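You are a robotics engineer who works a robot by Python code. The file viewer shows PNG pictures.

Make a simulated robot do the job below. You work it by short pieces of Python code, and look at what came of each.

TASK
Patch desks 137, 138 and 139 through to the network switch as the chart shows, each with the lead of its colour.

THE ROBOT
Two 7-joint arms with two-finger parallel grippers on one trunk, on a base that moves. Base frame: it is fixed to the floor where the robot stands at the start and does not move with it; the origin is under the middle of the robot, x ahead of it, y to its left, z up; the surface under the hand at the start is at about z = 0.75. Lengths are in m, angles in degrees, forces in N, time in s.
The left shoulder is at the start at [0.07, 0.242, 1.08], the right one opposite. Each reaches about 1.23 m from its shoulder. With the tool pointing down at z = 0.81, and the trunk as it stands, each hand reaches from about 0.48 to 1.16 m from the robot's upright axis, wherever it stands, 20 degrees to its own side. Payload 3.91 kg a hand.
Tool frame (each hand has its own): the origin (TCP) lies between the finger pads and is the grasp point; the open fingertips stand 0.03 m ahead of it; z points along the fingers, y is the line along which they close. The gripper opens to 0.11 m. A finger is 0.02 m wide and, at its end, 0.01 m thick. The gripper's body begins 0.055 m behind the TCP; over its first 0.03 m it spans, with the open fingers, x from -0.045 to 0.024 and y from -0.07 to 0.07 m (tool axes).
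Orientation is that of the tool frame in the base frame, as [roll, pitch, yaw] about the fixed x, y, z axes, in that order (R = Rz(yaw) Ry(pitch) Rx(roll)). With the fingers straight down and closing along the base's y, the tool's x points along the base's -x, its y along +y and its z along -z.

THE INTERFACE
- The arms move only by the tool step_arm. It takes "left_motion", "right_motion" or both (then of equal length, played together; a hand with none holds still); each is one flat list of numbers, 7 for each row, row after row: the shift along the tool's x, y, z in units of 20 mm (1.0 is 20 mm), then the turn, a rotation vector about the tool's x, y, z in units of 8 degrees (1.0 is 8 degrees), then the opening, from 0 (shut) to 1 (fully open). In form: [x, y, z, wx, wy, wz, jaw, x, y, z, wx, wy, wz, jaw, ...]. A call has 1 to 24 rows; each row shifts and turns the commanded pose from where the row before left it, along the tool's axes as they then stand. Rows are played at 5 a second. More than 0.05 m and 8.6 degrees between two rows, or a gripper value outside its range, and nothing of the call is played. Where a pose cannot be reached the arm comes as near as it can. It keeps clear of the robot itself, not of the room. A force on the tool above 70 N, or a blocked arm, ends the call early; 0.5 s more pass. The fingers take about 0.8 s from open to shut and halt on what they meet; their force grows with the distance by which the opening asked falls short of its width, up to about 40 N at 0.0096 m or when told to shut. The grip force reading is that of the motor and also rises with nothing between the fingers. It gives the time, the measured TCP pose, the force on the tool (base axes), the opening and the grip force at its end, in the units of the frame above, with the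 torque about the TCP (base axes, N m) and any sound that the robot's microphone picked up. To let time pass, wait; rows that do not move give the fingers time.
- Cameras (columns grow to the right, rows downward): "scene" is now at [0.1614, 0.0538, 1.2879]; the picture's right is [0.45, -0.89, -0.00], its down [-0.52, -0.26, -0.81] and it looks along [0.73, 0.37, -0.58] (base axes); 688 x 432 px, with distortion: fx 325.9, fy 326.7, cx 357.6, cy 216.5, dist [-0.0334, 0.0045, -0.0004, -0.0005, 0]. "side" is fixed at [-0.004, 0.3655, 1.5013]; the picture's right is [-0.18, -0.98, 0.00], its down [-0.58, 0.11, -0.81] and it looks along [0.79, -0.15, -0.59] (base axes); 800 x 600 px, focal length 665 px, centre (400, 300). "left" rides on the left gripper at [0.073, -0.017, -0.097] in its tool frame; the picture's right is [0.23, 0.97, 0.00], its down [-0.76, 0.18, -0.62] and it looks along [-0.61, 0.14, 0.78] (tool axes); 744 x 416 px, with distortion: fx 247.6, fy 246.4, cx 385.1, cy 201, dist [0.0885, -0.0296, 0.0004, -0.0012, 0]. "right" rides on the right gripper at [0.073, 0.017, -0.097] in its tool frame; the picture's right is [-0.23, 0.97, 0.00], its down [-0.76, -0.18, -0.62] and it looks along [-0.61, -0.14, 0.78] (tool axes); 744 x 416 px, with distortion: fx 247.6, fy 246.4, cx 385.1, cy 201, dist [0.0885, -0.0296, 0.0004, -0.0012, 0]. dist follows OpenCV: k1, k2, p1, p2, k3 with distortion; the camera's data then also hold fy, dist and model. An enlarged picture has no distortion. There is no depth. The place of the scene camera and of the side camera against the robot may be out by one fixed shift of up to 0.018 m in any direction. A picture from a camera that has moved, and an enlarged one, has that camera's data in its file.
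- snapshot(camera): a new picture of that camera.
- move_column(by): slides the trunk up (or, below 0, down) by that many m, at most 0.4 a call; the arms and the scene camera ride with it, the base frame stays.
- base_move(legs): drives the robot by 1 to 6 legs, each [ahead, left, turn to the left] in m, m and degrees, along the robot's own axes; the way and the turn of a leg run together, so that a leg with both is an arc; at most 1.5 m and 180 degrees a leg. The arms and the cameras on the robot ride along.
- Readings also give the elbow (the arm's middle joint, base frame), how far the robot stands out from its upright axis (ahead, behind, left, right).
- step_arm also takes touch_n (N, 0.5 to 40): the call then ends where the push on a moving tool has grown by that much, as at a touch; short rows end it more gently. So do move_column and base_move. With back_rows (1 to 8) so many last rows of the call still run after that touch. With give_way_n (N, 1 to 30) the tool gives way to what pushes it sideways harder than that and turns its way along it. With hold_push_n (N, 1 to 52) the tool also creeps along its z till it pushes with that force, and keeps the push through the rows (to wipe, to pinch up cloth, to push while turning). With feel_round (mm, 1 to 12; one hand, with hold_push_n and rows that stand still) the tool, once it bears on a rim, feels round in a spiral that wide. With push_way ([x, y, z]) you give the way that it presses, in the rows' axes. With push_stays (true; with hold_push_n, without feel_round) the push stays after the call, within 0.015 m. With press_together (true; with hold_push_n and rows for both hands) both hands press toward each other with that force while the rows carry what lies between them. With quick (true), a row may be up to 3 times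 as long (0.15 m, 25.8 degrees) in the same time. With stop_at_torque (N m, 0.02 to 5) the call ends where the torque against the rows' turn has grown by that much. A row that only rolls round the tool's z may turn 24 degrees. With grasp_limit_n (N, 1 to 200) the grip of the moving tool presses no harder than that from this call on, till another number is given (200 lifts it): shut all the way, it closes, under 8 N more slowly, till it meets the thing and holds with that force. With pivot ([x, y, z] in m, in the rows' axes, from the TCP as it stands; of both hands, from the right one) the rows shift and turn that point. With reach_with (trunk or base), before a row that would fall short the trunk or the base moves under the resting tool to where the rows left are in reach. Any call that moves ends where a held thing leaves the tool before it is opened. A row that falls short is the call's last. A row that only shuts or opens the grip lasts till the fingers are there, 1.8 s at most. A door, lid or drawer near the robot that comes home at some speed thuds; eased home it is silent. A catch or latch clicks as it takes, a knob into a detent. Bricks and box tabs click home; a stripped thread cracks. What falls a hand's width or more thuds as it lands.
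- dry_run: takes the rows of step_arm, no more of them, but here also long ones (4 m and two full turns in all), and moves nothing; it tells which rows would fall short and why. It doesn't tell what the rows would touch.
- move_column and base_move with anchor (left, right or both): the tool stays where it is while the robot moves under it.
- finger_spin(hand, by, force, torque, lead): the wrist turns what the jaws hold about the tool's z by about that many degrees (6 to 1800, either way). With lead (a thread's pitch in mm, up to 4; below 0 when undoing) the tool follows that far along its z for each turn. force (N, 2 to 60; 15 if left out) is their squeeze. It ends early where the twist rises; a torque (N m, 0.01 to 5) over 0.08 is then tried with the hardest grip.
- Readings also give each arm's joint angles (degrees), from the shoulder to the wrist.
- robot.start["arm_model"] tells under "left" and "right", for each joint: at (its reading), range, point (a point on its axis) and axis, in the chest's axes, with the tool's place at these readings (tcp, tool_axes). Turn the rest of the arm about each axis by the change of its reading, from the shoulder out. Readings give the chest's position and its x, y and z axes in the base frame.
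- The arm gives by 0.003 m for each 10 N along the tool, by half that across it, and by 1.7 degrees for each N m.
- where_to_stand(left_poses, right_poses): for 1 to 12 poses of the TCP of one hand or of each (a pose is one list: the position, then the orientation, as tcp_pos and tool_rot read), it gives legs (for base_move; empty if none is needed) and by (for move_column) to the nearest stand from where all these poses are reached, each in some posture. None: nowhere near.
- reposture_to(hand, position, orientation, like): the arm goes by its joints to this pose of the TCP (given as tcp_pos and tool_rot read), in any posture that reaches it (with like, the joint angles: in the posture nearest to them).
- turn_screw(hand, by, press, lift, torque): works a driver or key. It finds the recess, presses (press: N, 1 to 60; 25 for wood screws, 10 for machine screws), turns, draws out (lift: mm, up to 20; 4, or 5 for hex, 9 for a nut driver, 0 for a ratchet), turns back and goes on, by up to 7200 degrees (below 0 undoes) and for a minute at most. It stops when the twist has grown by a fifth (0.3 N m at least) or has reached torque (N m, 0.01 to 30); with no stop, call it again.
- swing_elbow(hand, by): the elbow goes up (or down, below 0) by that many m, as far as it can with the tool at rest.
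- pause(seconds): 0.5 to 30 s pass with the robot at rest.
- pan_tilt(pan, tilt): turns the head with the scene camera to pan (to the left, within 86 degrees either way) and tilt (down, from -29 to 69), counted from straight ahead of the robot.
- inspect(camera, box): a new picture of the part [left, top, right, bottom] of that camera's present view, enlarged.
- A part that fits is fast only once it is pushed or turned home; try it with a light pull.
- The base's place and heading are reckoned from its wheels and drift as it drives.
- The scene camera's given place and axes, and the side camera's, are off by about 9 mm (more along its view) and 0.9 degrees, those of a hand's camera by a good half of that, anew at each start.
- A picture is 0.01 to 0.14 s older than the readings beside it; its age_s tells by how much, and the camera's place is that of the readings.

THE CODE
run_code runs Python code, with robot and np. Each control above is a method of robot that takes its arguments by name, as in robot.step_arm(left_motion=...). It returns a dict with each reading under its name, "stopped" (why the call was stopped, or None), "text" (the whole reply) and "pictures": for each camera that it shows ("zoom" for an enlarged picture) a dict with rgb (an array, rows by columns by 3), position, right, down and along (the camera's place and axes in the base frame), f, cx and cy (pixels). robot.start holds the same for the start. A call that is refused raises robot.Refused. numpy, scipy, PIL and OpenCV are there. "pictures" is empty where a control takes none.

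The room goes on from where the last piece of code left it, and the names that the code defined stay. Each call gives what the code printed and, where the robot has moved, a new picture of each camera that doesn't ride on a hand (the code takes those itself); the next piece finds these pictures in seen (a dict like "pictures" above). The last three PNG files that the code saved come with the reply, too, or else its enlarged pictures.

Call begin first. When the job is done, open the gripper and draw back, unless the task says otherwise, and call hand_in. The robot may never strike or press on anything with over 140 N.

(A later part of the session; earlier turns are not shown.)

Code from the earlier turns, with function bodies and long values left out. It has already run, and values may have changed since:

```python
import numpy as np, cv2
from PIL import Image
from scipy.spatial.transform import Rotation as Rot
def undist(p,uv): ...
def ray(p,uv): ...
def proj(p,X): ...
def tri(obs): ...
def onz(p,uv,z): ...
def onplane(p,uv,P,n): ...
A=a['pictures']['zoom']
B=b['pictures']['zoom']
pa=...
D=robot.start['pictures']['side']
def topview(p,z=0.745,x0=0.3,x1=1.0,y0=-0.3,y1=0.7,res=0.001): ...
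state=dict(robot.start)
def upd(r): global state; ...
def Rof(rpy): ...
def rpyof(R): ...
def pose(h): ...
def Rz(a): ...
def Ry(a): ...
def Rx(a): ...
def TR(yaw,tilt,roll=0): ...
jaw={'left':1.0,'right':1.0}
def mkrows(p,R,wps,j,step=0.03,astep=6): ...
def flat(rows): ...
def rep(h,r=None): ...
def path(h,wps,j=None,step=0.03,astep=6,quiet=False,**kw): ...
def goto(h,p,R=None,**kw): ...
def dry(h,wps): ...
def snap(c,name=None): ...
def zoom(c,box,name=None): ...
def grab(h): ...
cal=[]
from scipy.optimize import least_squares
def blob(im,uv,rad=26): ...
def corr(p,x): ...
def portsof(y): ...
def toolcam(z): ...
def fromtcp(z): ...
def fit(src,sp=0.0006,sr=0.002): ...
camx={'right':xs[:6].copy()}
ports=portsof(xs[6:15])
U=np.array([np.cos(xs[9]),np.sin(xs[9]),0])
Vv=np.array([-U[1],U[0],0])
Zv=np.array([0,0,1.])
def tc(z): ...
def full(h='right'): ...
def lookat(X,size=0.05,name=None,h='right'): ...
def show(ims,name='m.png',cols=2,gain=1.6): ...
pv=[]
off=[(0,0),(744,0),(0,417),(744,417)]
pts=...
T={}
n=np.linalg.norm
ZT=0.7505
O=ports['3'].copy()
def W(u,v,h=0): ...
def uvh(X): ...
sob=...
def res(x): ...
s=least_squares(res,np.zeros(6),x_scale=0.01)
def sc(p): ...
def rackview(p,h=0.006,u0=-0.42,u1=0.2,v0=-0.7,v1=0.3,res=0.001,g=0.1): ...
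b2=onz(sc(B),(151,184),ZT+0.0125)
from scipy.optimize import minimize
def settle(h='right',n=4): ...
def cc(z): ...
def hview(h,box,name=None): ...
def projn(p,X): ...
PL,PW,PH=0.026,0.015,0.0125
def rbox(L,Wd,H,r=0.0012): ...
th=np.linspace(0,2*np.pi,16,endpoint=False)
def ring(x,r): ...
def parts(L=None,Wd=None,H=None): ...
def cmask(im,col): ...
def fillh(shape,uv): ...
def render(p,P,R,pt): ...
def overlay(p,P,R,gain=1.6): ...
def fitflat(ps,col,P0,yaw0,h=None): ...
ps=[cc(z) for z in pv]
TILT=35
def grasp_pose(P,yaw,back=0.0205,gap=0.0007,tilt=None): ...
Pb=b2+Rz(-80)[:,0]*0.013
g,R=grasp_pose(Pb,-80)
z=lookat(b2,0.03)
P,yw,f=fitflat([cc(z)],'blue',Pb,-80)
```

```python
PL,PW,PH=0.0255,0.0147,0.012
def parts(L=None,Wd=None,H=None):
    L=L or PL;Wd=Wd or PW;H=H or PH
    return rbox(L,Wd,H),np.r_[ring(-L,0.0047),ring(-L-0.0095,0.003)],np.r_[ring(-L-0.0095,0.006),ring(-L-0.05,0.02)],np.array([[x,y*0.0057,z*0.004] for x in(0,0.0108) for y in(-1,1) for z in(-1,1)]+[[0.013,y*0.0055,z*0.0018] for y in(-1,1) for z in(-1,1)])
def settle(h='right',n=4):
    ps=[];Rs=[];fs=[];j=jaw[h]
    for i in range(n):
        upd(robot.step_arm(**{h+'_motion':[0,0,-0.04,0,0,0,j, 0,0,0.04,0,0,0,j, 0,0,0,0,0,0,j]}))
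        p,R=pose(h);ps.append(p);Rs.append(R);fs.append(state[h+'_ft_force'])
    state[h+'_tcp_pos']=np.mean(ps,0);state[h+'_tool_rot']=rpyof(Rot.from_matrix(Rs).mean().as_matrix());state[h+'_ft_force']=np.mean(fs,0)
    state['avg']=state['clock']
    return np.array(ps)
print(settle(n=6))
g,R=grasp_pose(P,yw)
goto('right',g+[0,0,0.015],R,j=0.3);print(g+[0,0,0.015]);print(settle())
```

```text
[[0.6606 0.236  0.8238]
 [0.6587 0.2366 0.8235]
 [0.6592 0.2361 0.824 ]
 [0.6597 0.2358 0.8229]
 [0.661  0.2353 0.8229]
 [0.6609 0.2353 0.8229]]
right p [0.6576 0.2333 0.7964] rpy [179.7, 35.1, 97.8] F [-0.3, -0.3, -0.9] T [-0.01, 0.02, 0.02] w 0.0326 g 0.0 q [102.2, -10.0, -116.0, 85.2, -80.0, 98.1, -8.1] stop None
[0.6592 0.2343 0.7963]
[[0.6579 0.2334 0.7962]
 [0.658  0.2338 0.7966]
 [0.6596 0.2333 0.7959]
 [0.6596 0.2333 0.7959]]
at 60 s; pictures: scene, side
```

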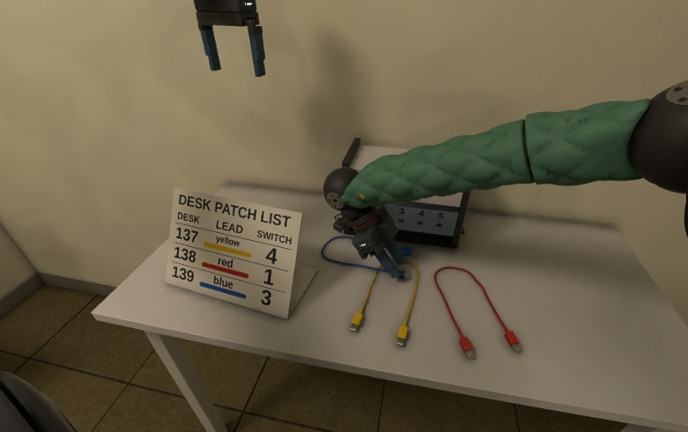

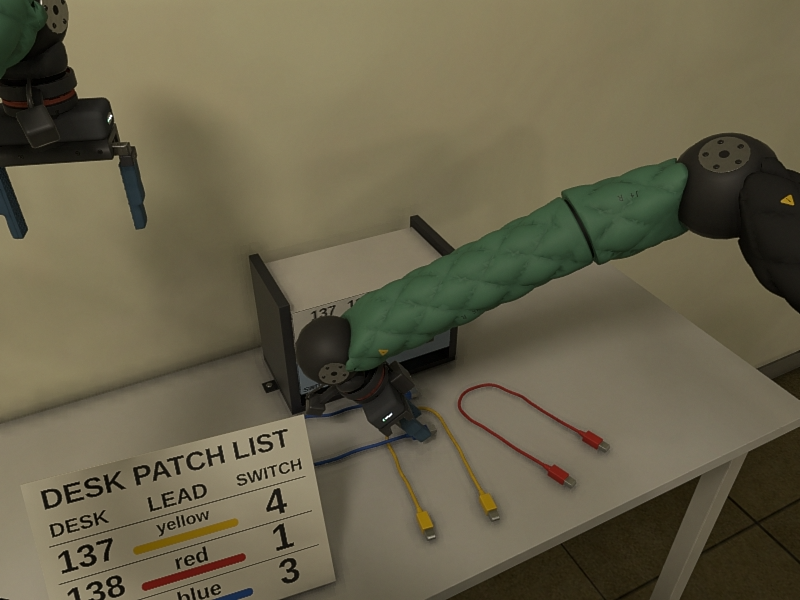

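```python
goto('right',g+[0,0,0.004],R,step=0.004)
r=goto('right',g+[0,0,-0.004],R,step=0.0006,touch_n=3,quiet=True);rep('right');print(r['text'][:200])
z=hview('right',[300,90,460,180],'z.png')
```

```text
right p [0.6592 0.2348 0.7853] rpy [-179.8, 35.0, 97.7] F [-0.3, -0.3, -0.1] T [0.03, 0.0, 0.04] w 0.0326 g 0.1 q [101.3, -10.3, -116.3, 84.5, -80.2, 97.7, -8.0] stop None
right p [0.6599 0.2316 0.7799] rpy [180.0, 34.9, 97.6] F [0.3, -1.7, 3.5] T [-0.15, -0.1, -0.04] w 0.0326 g 0.0 q [101.0, -10.2, -116.5, 84.5, -80.5, 97.5, -8.0] stop stopped in row 11 (right hand): the force on the tool changed by as much as was asked; the commanded pose now lies on the row's line, as far along as the tool got
clock: 63.5
left_tcp_pos: [0.6552, 0.5913, 1.1755]
left_tool_rot: [-179.9, -0.1, -180.0]
left_ft_force: [-0.4, -0.4, -0.4]
left_ft_torque: [-0.01, -0.02, 0.0]
left_width: 0.11
left_gripper_force: 0.0
at 64 s; pictures: scene, side, z.png
```

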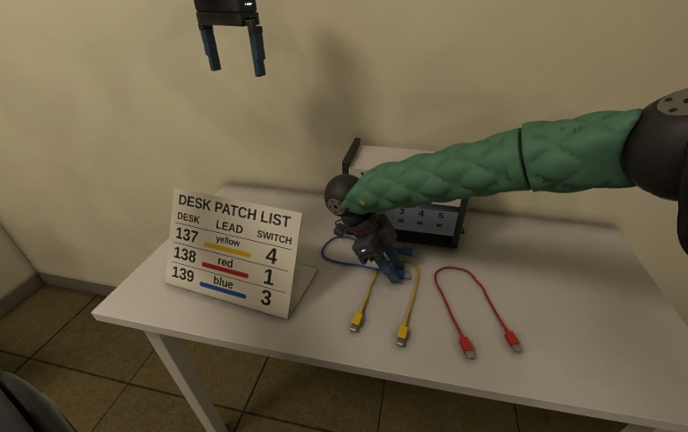

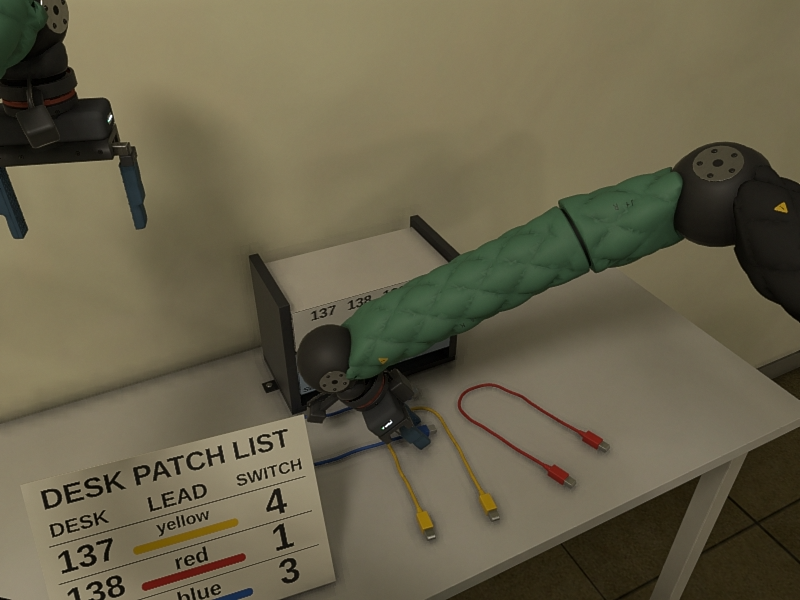

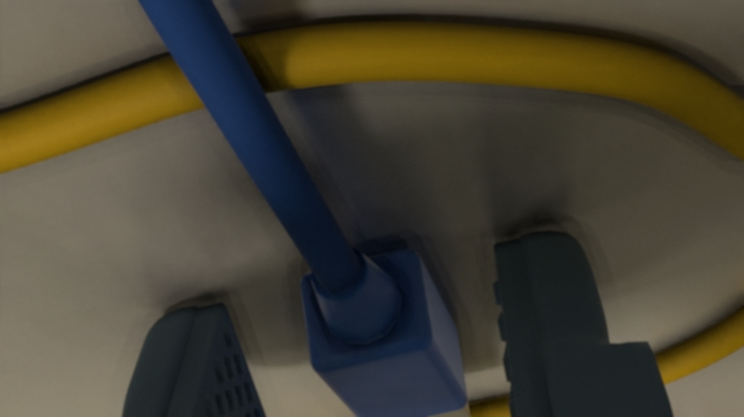

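```python
def rel(h,d,**kw):
    p,R=pose(h);return goto(h,p+np.array(d),R,**kw)
def grip(h,j,n=2,**kw):
    jaw[h]=j;r=upd(robot.step_arm(**{h+'_motion':[0,0,0,0,0,0,j]*n},**kw));rep(h);return r
rel('right',[0,0,0.0012])
grip('right',0.0,4)
BOX=[285,105,485,217]
z0=hview('right',BOX)
rel('right',[0,0,0.06],step=0.01)
z1=hview('right',BOX)
show([z0,z1])
```

```text
right p [0.658  0.2338 0.7823] rpy [-179.9, 34.9, 97.7] F [-0.2, -0.2, -0.3] T [-0.01, 0.0, -0.02] w 0.0326 g 0.1 q [101.1, -10.2, -116.5, 84.6, -80.4, 97.6, -7.9] stop None
  ERR 0.0031448370387032825 0.4, 97.6, -7.9]
right_elbow: [0.59, -0.1138, 1.1653]
right joints allow a turn about the tool's z of: [190.0, -160.0]
trunk travel left (down, up): [-0.52, 0.42]
robot x, y, heading: [0.0014, 0.001, -0.0]
stands out: [0.712, 0.27, 0.812, 0.315]
chest position: [0.0086, 0.0057, 1.0738]
chest axes: [[1.0, -0.0001, -0.0085], [0.0, 1.0, -0.0061], [0.0085, 0.0061, 0.9999]]
head pan, tilt: [26.7, 35.0]
right p [0.6586 0.234  0.7817] rpy [179.7, 35.0, 97.6] F [-0.3, 0.1, 1.9] T [-0.1, 0.01, -0.02] w 0.0139 g 40.1 q [101.2, -10.4, -116.5, 84.5, -80.5, 97.6, -7.8] stop None
right p [0.6582 0.234  0.8417] rpy [179.8, 34.8, 97.5] F [0.2, -0.8, 0.0] T [-0.01, 0.01, -0.05] w 0.0139 g 40.2 q [104.9, -8.9, -113.4, 86.1, -78.1, 100.4, -8.5] stop None
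at 67 s; pictures: scene, side, m.png
```

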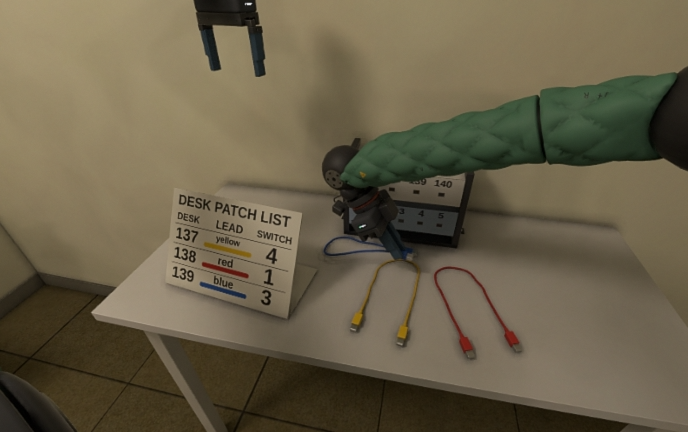

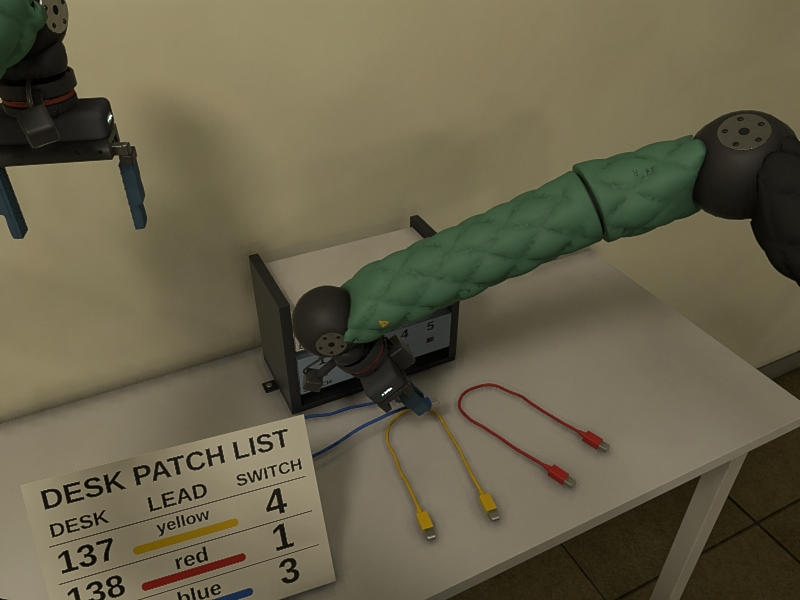

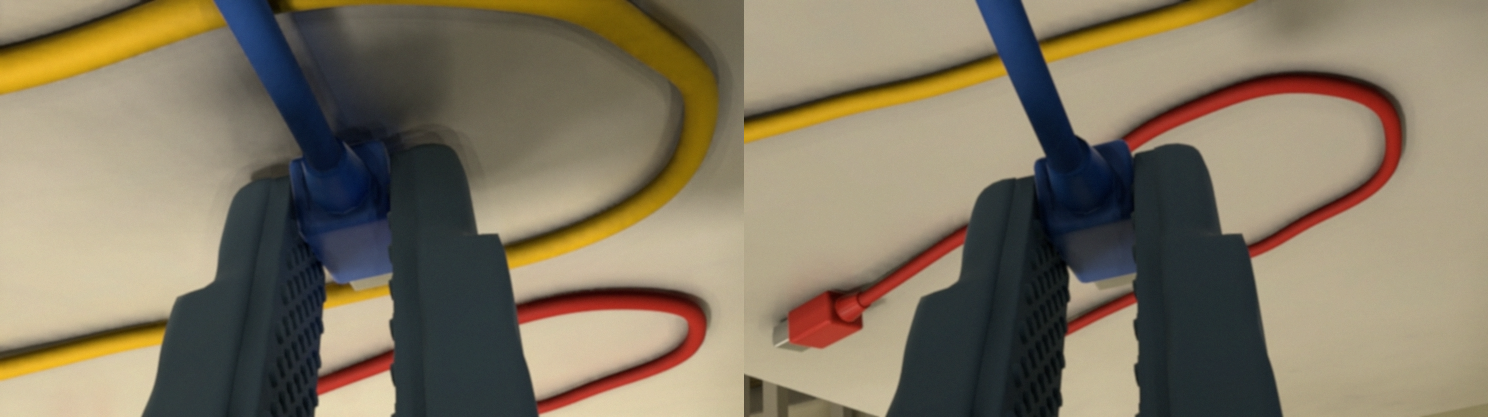

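```python
R=TR(-75,35)
path('right',[(W(-0.16,0.02,0.22),R),(W(-0.22,0.03,0.33),R)],step=0.015)
```

```text
right p [0.5566 0.2272 1.0805] rpy [-179.9, 35.2, 105.1] F [0.6, 0.3, -0.2] T [-0.01, 0.0, 0.04] w 0.0139 g 39.9 q [129.8, -6.5, -107.2, 97.4, -59.6, 101.6, -14.5] stop None
at 71 s; pictures: scene, side
```

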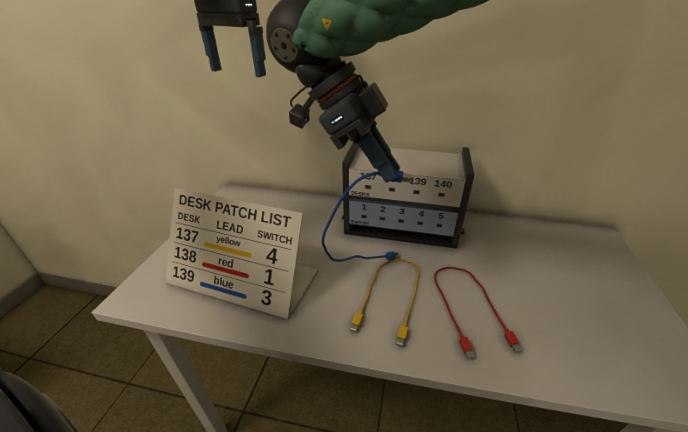

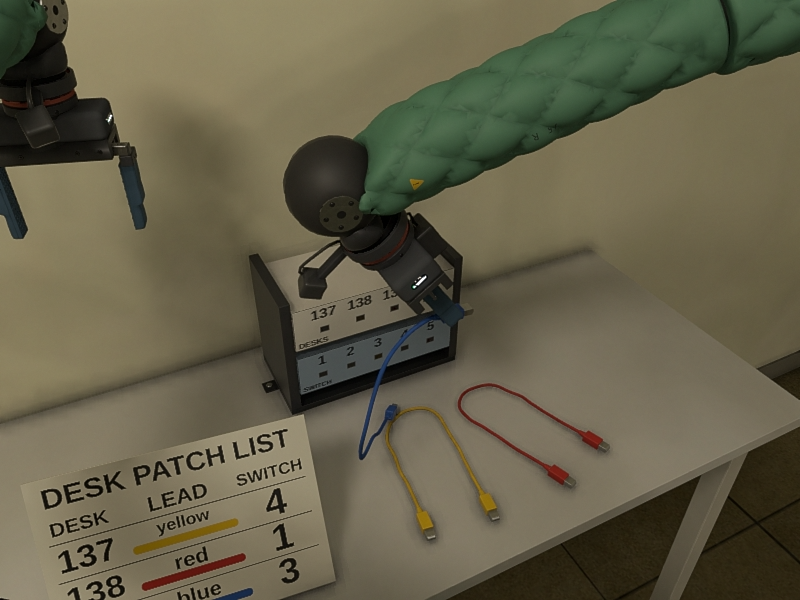

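```python
path('right',[(W(-0.20,-0.02,0.44),R),(W(-0.20,-0.06,0.53),R)],step=0.015)
s1_=snap('side');s2_=snap('scene')
show([s1_,s2_],gain=1.3)
```

```text
right p [0.6016 0.1454 1.2799] rpy [180.0, 35.1, 105.1] F [0.5, 0.2, -0.6] T [0.0, -0.03, -0.02] w 0.0139 g 39.9 q [146.5, 0.9, -112.8, 90.8, -51.8, 106.5, -35.0] stop None
at 77 s; pictures: scene, side, m.png
```

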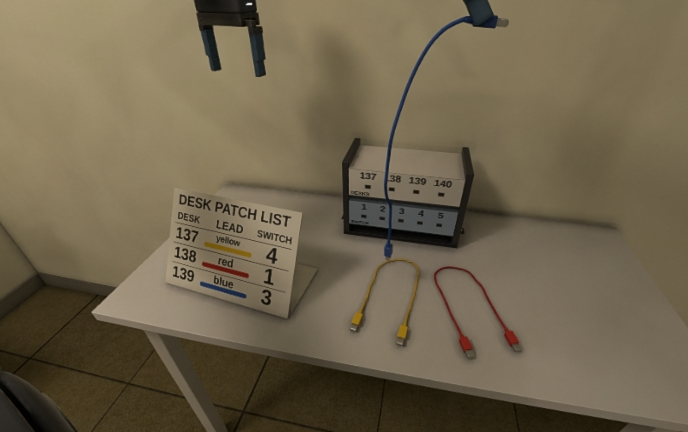

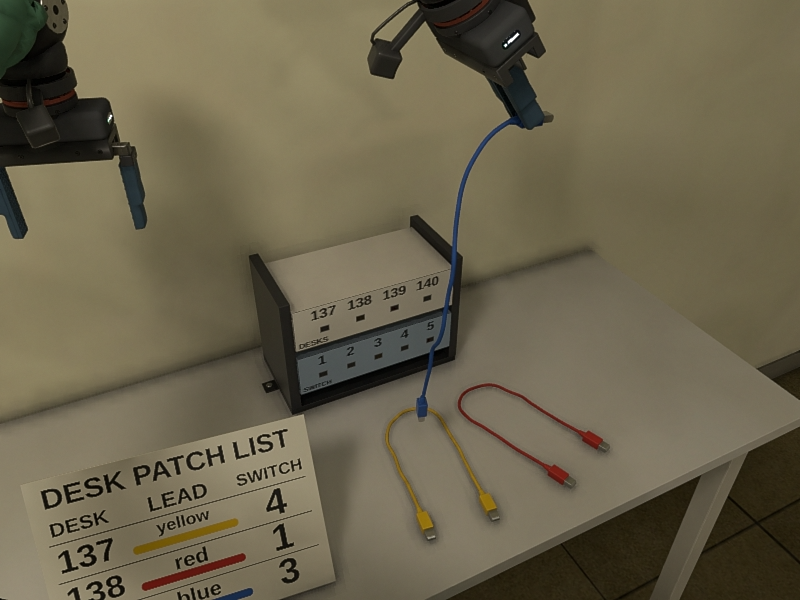

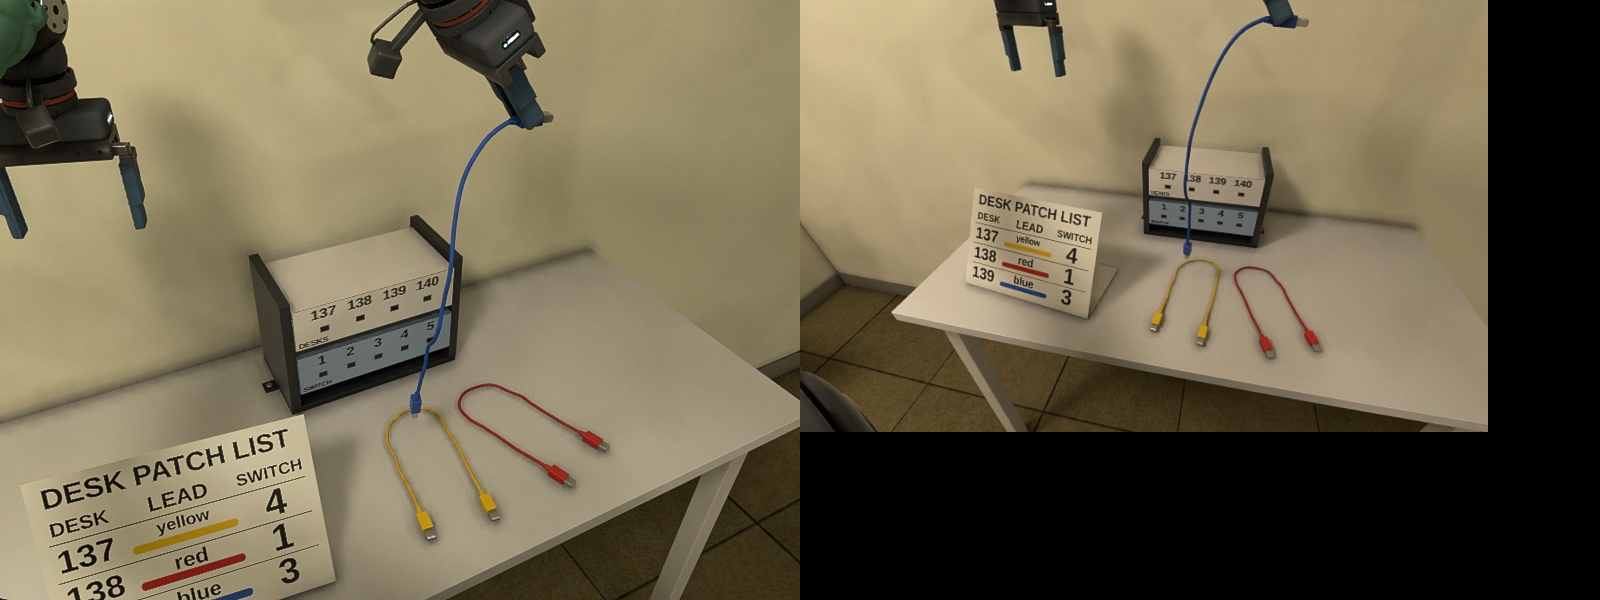

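```python
wps=[(W(-0.15,-0.25,0.54),TR(-110,35)),(W(-0.08,-0.32,0.54),TR(-160,35))]
dry('right',wps+[(W(-0.25,-0.33,0.28),TR(-160,35)),(W(-0.2,-0.5,0.04),TR(-74,35))])
path('right',wps,step=0.015,astep=4)
upd(robot.pause(seconds=2))
```

```text
right hand would fall short: row 5 (row 5: joint 3, 6 at its end (1 is at the shoulder); short by 0.028 m and 14.0 degrees; another posture of the arm reaches the last pose; with reach_with the robot looks for a place from which the rows are in reach)
right p [ 0.7712 -0.0576  1.2861] rpy [-179.6, 34.2, 31.0] F [0.2, 0.3, -0.4] T [-0.02, 0.01, 0.0] w 0.0139 g 40.2 q [144.0, 2.8, -146.7, 69.4, -21.3, 114.7, -0.7] stop None
  ERR 0.022530598044942715  (1 is at the shoulder); short by 0.008 m and 4.0 degrees)
right joints allow a turn about the tool's z of: [170.0, -170.0]
trunk travel left (down, up): [-0.52, 0.42]
robot x, y, heading: [0.0014, 0.001, -0.0]
stands out: [0.929, 0.27, 0.81, 0.332]
chest position: [0.0086, 0.0037, 1.075]
chest axes: [[1.0, -0.0001, -0.0083], [0.0, 1.0, -0.0043], [0.0083, 0.0043, 1.0]]
head pan, tilt: [26.7, 35.0]
at 87 s; pictures: scene, side
```

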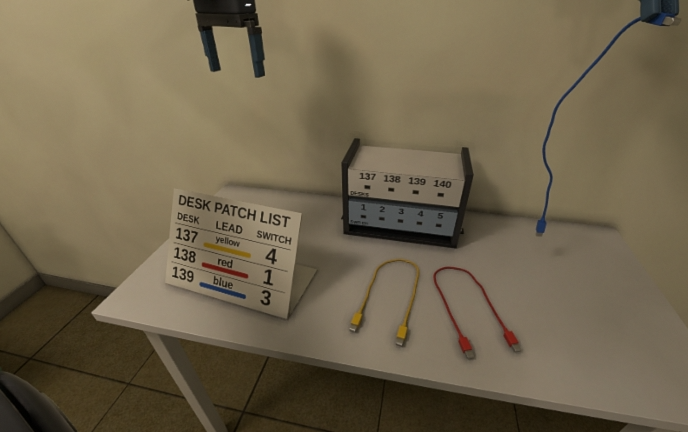

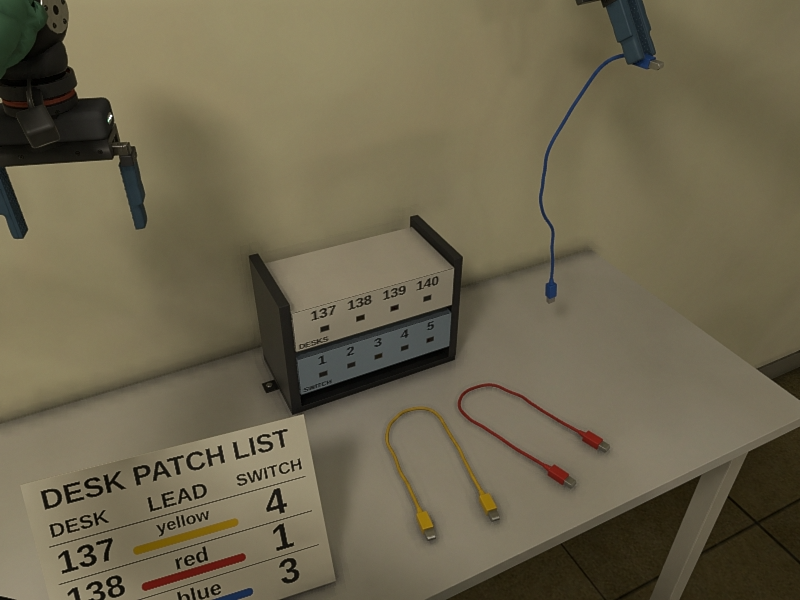

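```python
path('right',[(W(-0.11,-0.35,0.48),TR(-145,35)),(W(-0.17,-0.38,0.41),TR(-145,35)),(W(-0.24,-0.41,0.29),TR(-140,35))],step=0.015,astep=4)
z=zoom('side',[480,220,720,400])
```

```text
right p [ 0.6633 -0.2001  1.0423] rpy [179.6, 35.1, 39.3] F [0.1, 0.4, -0.5] T [-0.04, 0.01, 0.02] w 0.0137 g 40.2 q [134.2, 29.3, -135.0, 105.7, -48.1, 99.0, 12.7] stop None
at 92 s; pictures: scene, side, 124_zoom.png
```

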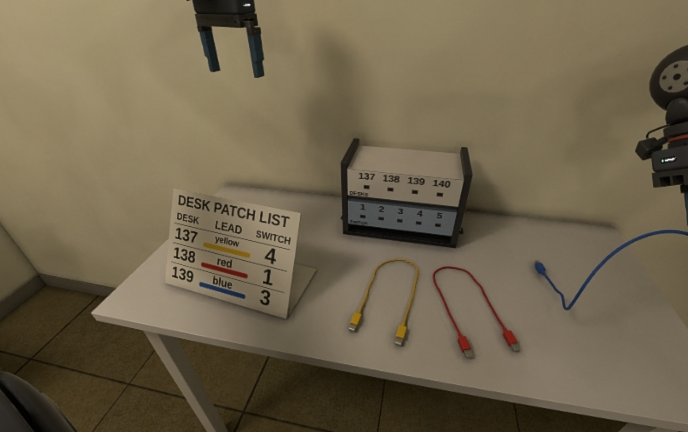

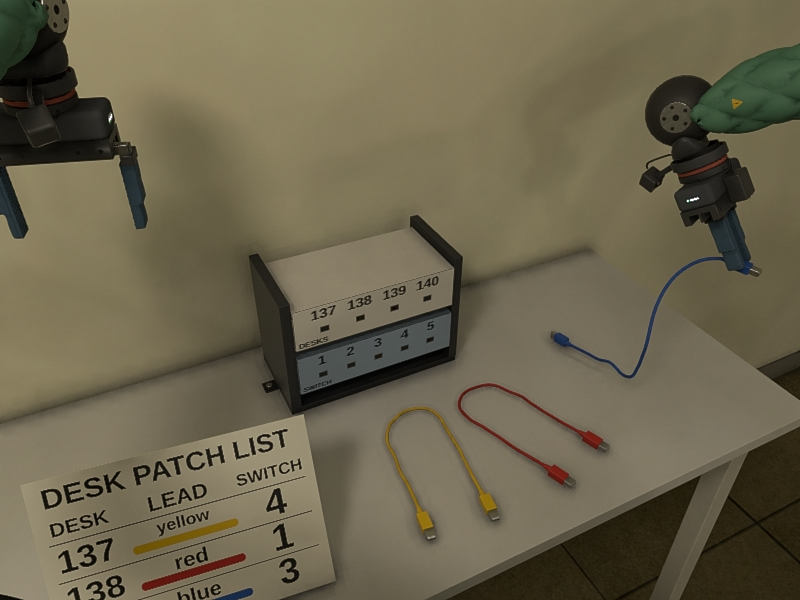

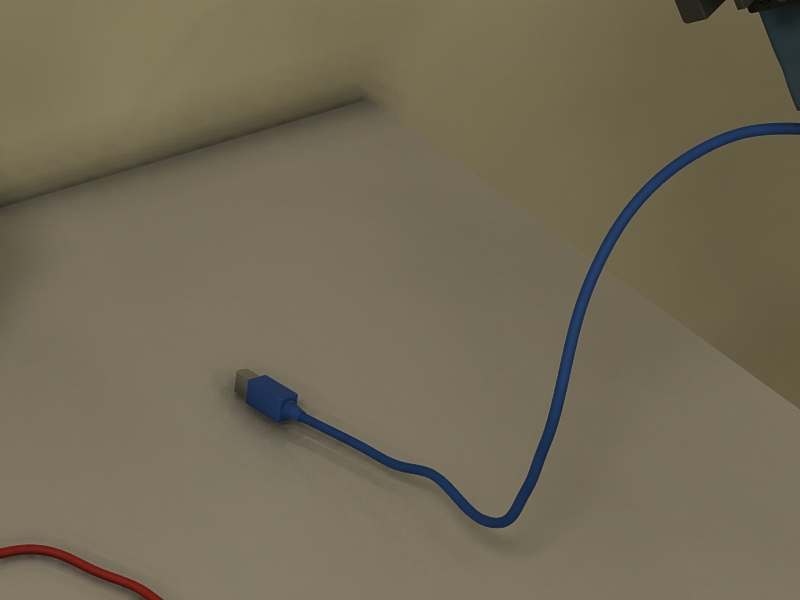

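```python
path('right',[(W(-0.24,-0.47,0.16),TR(-95,35)),(W(-0.17,-0.50,0.06),TR(-50,35))],step=0.015,astep=4)
z=zoom('side',[480,260,780,485])
```

```text
right p [ 0.7568 -0.262   0.808 ] rpy [179.6, 35.0, 130.2] F [0.1, -0.4, -0.6] T [0.01, 0.01, 0.01] w 0.0138 g 39.9 q [108.9, 42.0, -126.1, 115.3, -117.8, 82.1, -52.5] stop None
  ERR 0.004557474431973352 3, -117.8, 82.1, -52.5]
right_elbow: [0.4766, -0.5807, 1.1947]
right joints allow a turn about the tool's z of: [240.0, -120.0]
trunk travel left (down, up): [-0.52, 0.42]
robot x, y, heading: [0.0014, 0.001, -0.0]
stands out: [0.792, 0.27, 0.808, 0.675]
chest position: [0.0084, 0.0015, 1.0755]
chest axes: [[1.0, 0.0, -0.008], [0.0, 1.0, -0.0019], [0.008, 0.0019, 1.0]]
head pan, tilt: [26.7, 35.0]
at 98 s; pictures: scene, side, 127_zoom.png
```

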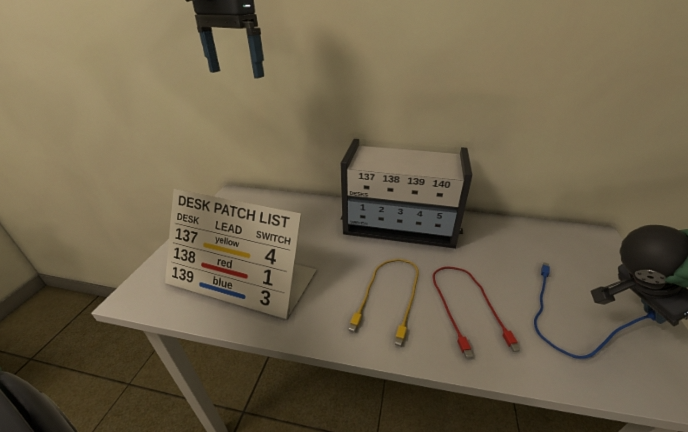

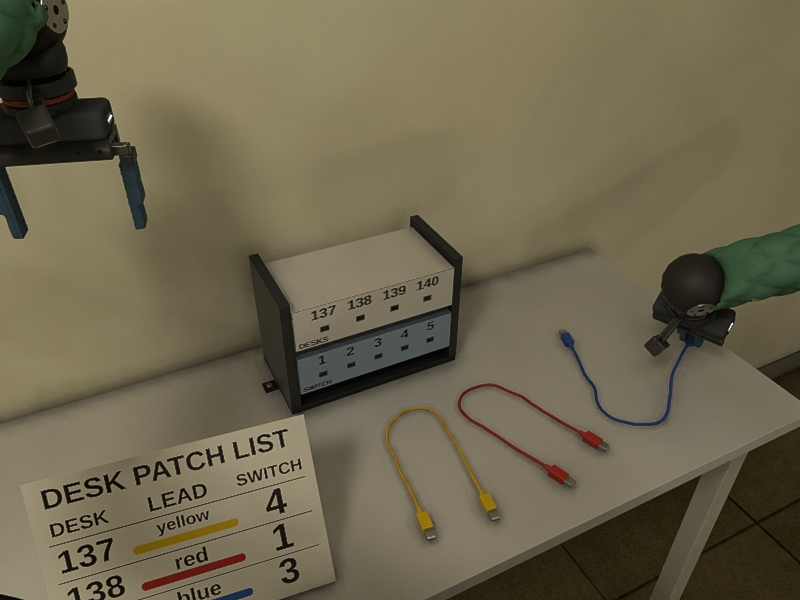

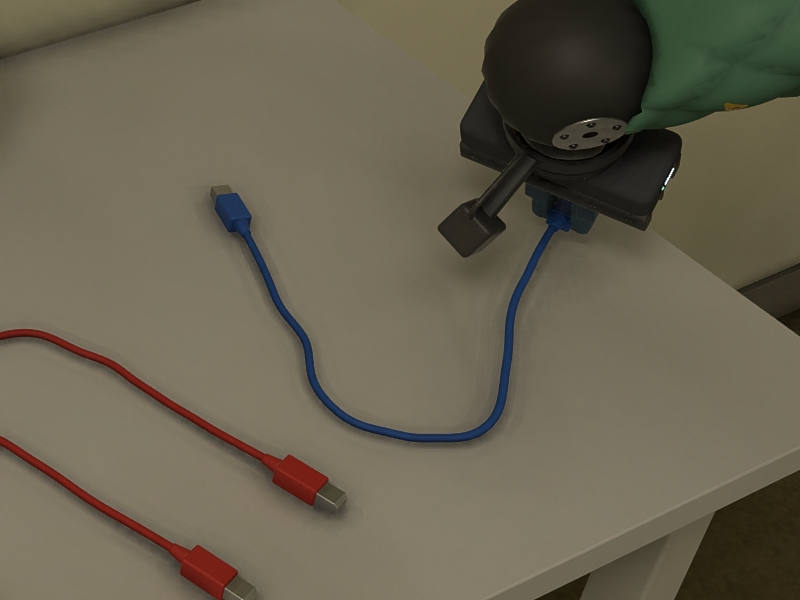

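```python
path('right',[(W(-0.11,-0.47,0.045),TR(-20,35))],step=0.01,astep=4)
rel('right',[0,0,-0.02],step=0.001,touch_n=3,quiet=True);rep('right')
rel('right',[0,0,0.001],quiet=True)
grip('right',0.35,3)
rel('right',[0,0,0.08],step=0.015)
Y=zoom('side',[405,470,525,560]);
y2=onz(sc(B),(364,402),ZT+0.012);y1=onz(sc(B),(168,459),ZT+0.012)
for c in (y1,y2):
    P,yw,f=fitflat([sc(Y)],'yellow',c+Rz(-178)[:,0]*0.013,-178);print(P,yw,f,uvh(P))
Image.fromarray(overlay(sc(Y),P,Rz(yw))).save('o.png')
g,R=grasp_pose(P,yw)
dry('right',[(W(-0.2,-0.25,0.2),TR(-90,35)),(g+[0,0,0.1],R),(g,R)])
```

```text
right p [ 0.8075 -0.2197  0.7958] rpy [179.7, 34.9, 159.8] F [-0.1, 0.3, -0.9] T [0.02, -0.02, 0.03] w 0.0138 g 39.5 q [105.3, 42.4, -123.3, 112.5, -126.5, 67.2, -77.3] stop None
right p [ 0.8068 -0.219   0.7823] rpy [179.6, 35.1, 159.8] F [-0.3, -0.3, 0.4] T [0.03, -0.04, -0.01] w 0.0138 g 39.4 q [104.1, 42.2, -123.4, 112.2, -127.8, 66.8, -76.6] stop stopped in row 18 (right hand): the force on the tool changed by as much as was asked; the commanded pose now lies on the row's line, as far along as the tool got
right p [ 0.8068 -0.2198  0.7841] rpy [179.9, 34.9, 159.7] F [0.9, -0.3, -0.1] T [-0.01, -0.01, 0.03] w 0.0388 g 0.1 q [104.2, 42.2, -123.4, 112.1, -127.5, 66.9, -76.7] stop None
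right p [ 0.8071 -0.2178  0.8627] rpy [179.8, 34.9, 159.8] F [-0.9, -1.0, 0.6] T [0.04, 0.03, 0.0] w 0.0388 g 0.0 q [109.5, 43.7, -120.9, 113.7, -121.2, 69.7, -81.1] stop None
[0.4969 0.2386 0.7565] -170.98874352405448 129.72128295898438 [-0.2736  0.0577  0.006 ]
[0.5108 0.1497 0.7565] -171.0241092658622 123.37846374511719 [-0.2858 -0.0314  0.006 ]
every row is in reach
at 108 s; pictures: scene, side, o.png
```

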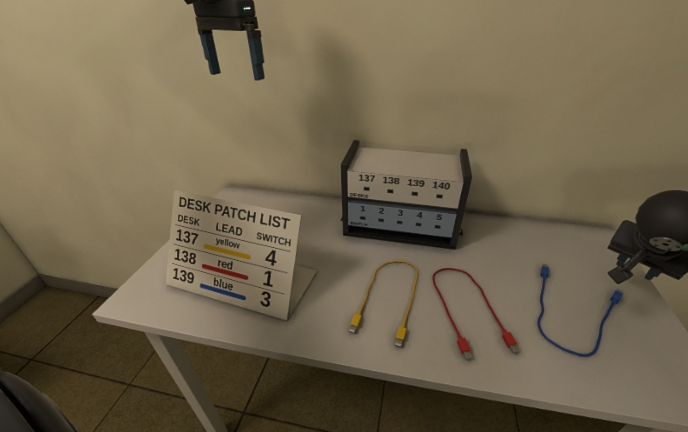

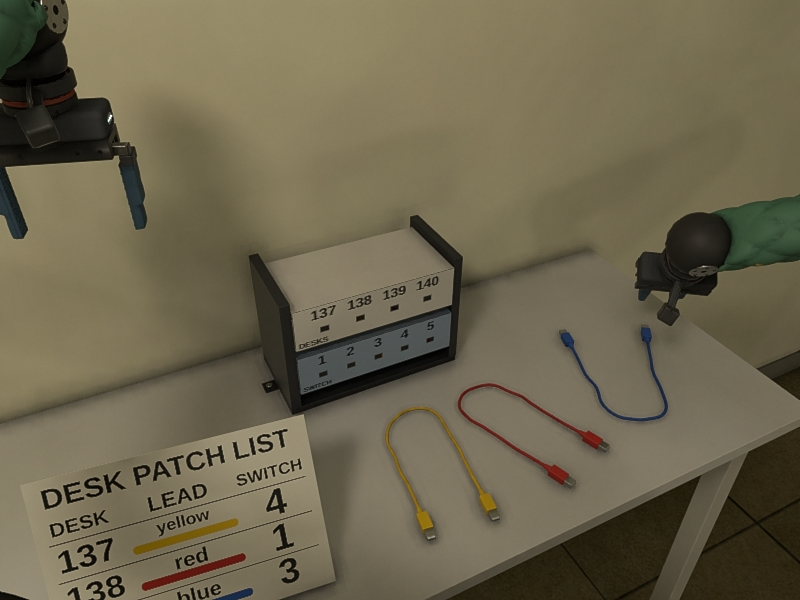

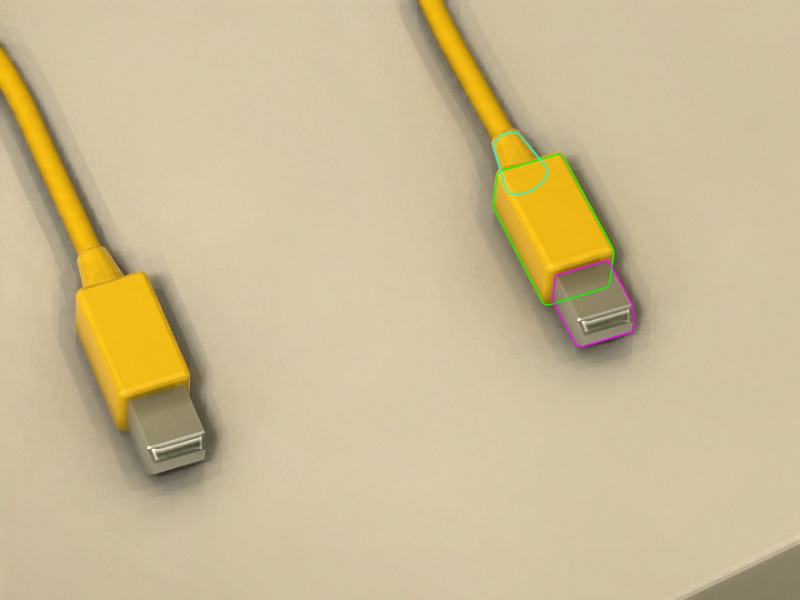

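```python
def hover(col,P,yw,j=0.3,hh=0.035,via=None):
    g,R=grasp_pose(P,yw)
    path('right',(via or [])+[(g+[0,0,0.10],R),(g+[0,0,hh],R)],j=j,quiet=True)
    goto('right',g+[0,0,hh],R,quiet=True);settle(n=3);rep('right')
    z=lookat(P-Rz(yw)[:,0]*0.012,0.028)
    P2,yw2,f=fitflat([cc(z)],col,P,yw);print('fit',P2,yw2,f,'shift',(P2-P)*1000)
    Image.fromarray(overlay(cc(z),P2,Rz(yw2))).save('o.png')
    return P2,yw2
P,yw=hover('yellow',P,yw,via=[(W(-0.2,-0.25,0.2),TR(-90,35))])
```

```text
right p [0.5406 0.155  0.8151] rpy [-179.7   34.9    9.6] F [-0.0333 -0.0667  0.2667] T [0.0, 0.02, 0.02] w 0.0327 g 0.1 q [104.0, 7.8, -116.3, 102.7, -45.0, 73.4, 66.5] stop None
fit [0.5106 0.1522 0.7565] -172.8164066182381 1144.955078125 shift [-0.2544  2.5376  0.    ]
at 117 s; pictures: scene, side, o.png
```

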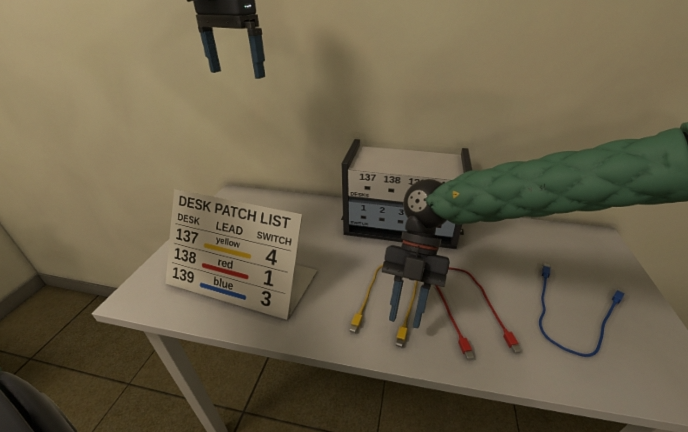

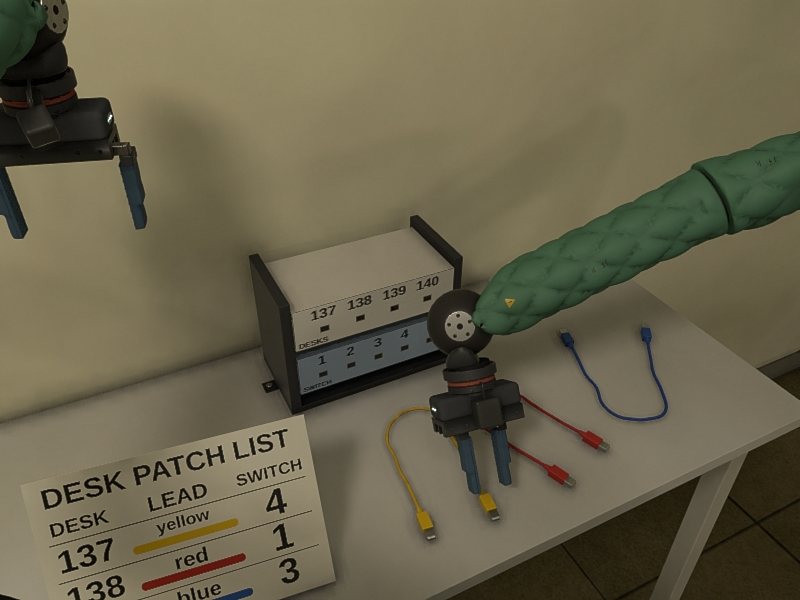

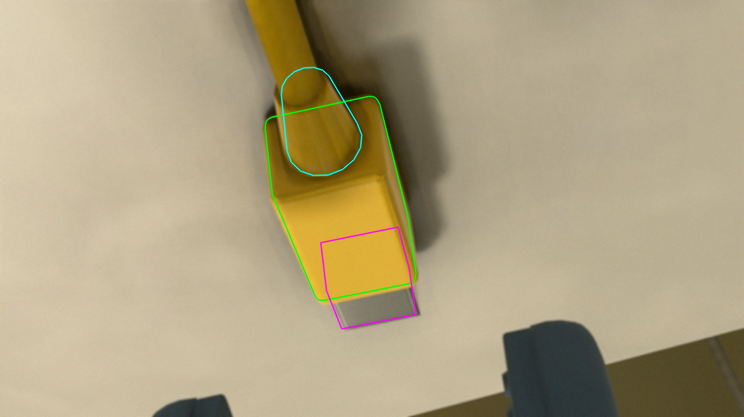

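```python
held={}
def pick(col,P,yw):
    g,R=grasp_pose(P,yw)
    goto('right',g+[0,0,0.004],R,step=0.008,quiet=True);settle(n=2)
    r=goto('right',g+[0,0,-0.004],R,step=0.0006,touch_n=3.5,quiet=True);rep('right')
    rel('right',[0,0,0.0012],quiet=True)
    settle(n=3)
    z0=hview('right',BOX);P2,yw2,f=fitflat([cc(z0)],col,P,yw)
    p,R=pose('right');print('before shut',p,'g',g,'plug in tool',R.T@(P2-p),yw2,f)
    held['pre']=R.T@(P2-p);held['Rpre']=R.T@Rz(np.degrees(np.arctan2(R[1,2],R[0,2])))
    grip('right',0.0,4)
    rel('right',[0,0,0.04],step=0.008)
    z1=hview('right',BOX);held['z']=z1
    Pt=held['pre']*[1,0,1]
    show([overlay(cc(z0),P2,Rz(yw2)),overlay(tc(z1),Pt,held['Rpre'])],gain=1)
    held['P']=Pt;held['R']=held['Rpre'];held['col']=col
pick('yellow',P,-171.8)
Z=zoom('side',[440,440,540,515])
```

```text
right p [0.5399 0.1574 0.7798] rpy [179.5, 35.2, 8.0] F [-1.2, -1.4, 2.5] T [-0.02, 0.01, 0.04] w 0.0325 g 0.0 q [102.5, 6.4, -118.5, 101.4, -45.6, 71.6, 66.5] stop stopped in row 12 (right hand): the force on the tool changed by as much as was asked; the commanded pose now lies on the row's line, as far along as the tool got
before shut [0.5401 0.1574 0.7818] g [0.5401 0.1565 0.7813] plug in tool [-0.0092  0.0011  0.0374] -173.3316378231541 417.0473327636719
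right p [0.5412 0.1572 0.7828] rpy [179.6, 34.8, 8.1] F [0.0, 0.3, 1.1] T [-0.01, -0.01, 0.01] w 0.0143 g 40.0 q [102.8, 6.5, -118.5, 101.7, -45.8, 71.3, 66.7] stop None
right p [0.5405 0.1558 0.8222] rpy [179.7, 34.8, 8.1] F [-0.2, 0.5, -0.4] T [0.01, -0.02, -0.02] w 0.0143 g 39.8 q [105.1, 7.6, -116.4, 102.8, -44.0, 73.2, 67.4] stop None
at 129 s; pictures: scene, side, m.png
```

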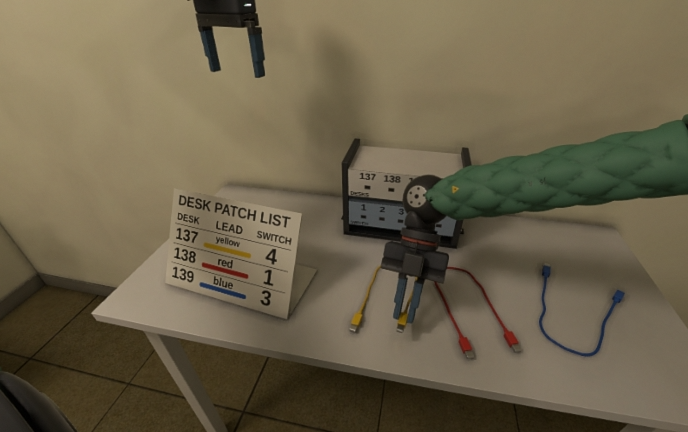

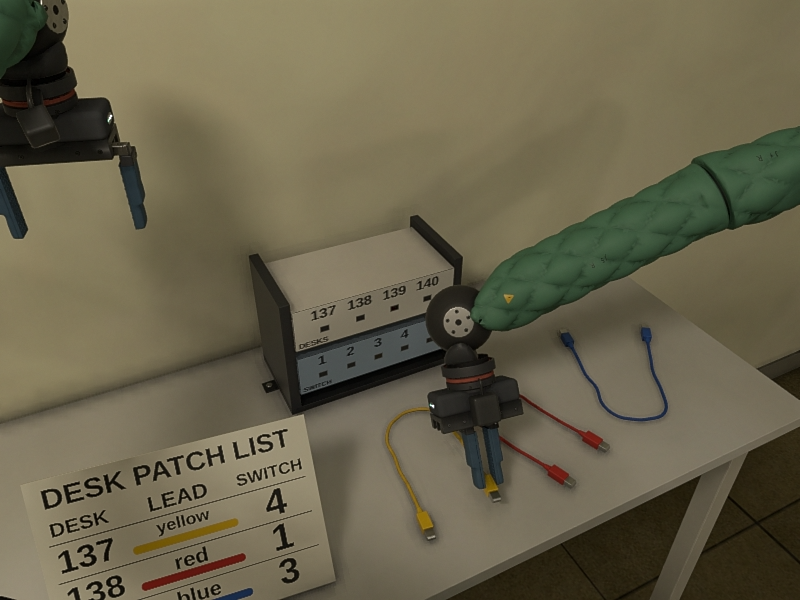

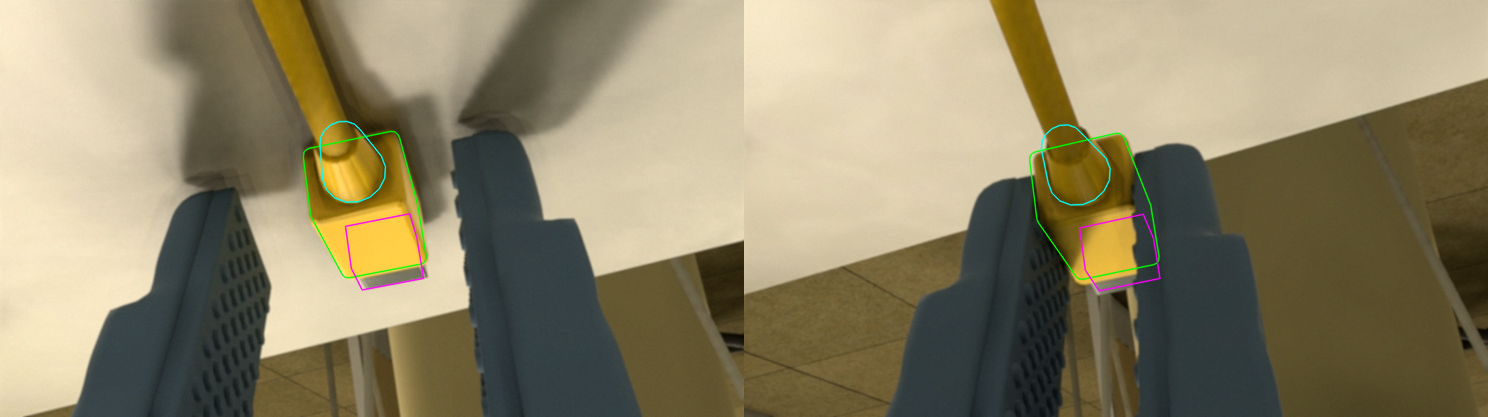

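```python
held['R']=TR(0,TILT).T
path('right',[(W(-0.22,-0.07,0.12),TR(-120,35)),(W(-0.18,-0.09,0.13),TR(-90,35))],step=0.012,astep=4)
def sidelook(X,half=0.04,cam='side'):
    p=sc(D);uv=proj(p,X);hh=max(50,half*665/np.linalg.norm(X-p['position']))
    return sc(zoom('side',[uv[0]-hh*4/3,uv[1]-hh,uv[0]+hh*4/3,uv[1]+hh]))
def plugw():
    p,R=pose('right');return p+R@held['P'],R@held['R']
settle(n=3);Pw,Rw=plugw();z=sidelook(Pw)
Image.fromarray(overlay(z,Pw,Rw)).save('o.png')
```

```text
right p [0.6299 0.1252 0.88  ] rpy [-179.8, 35.0, 90.2] F [-0.4, 0.5, -0.2] T [0.0, -0.02, 0.02] w 0.0143 g 40.0 q [109.7, 2.0, -114.1, 100.0, -73.2, 99.5, -0.1] stop None
at 136 s; pictures: scene, side, o.png
```

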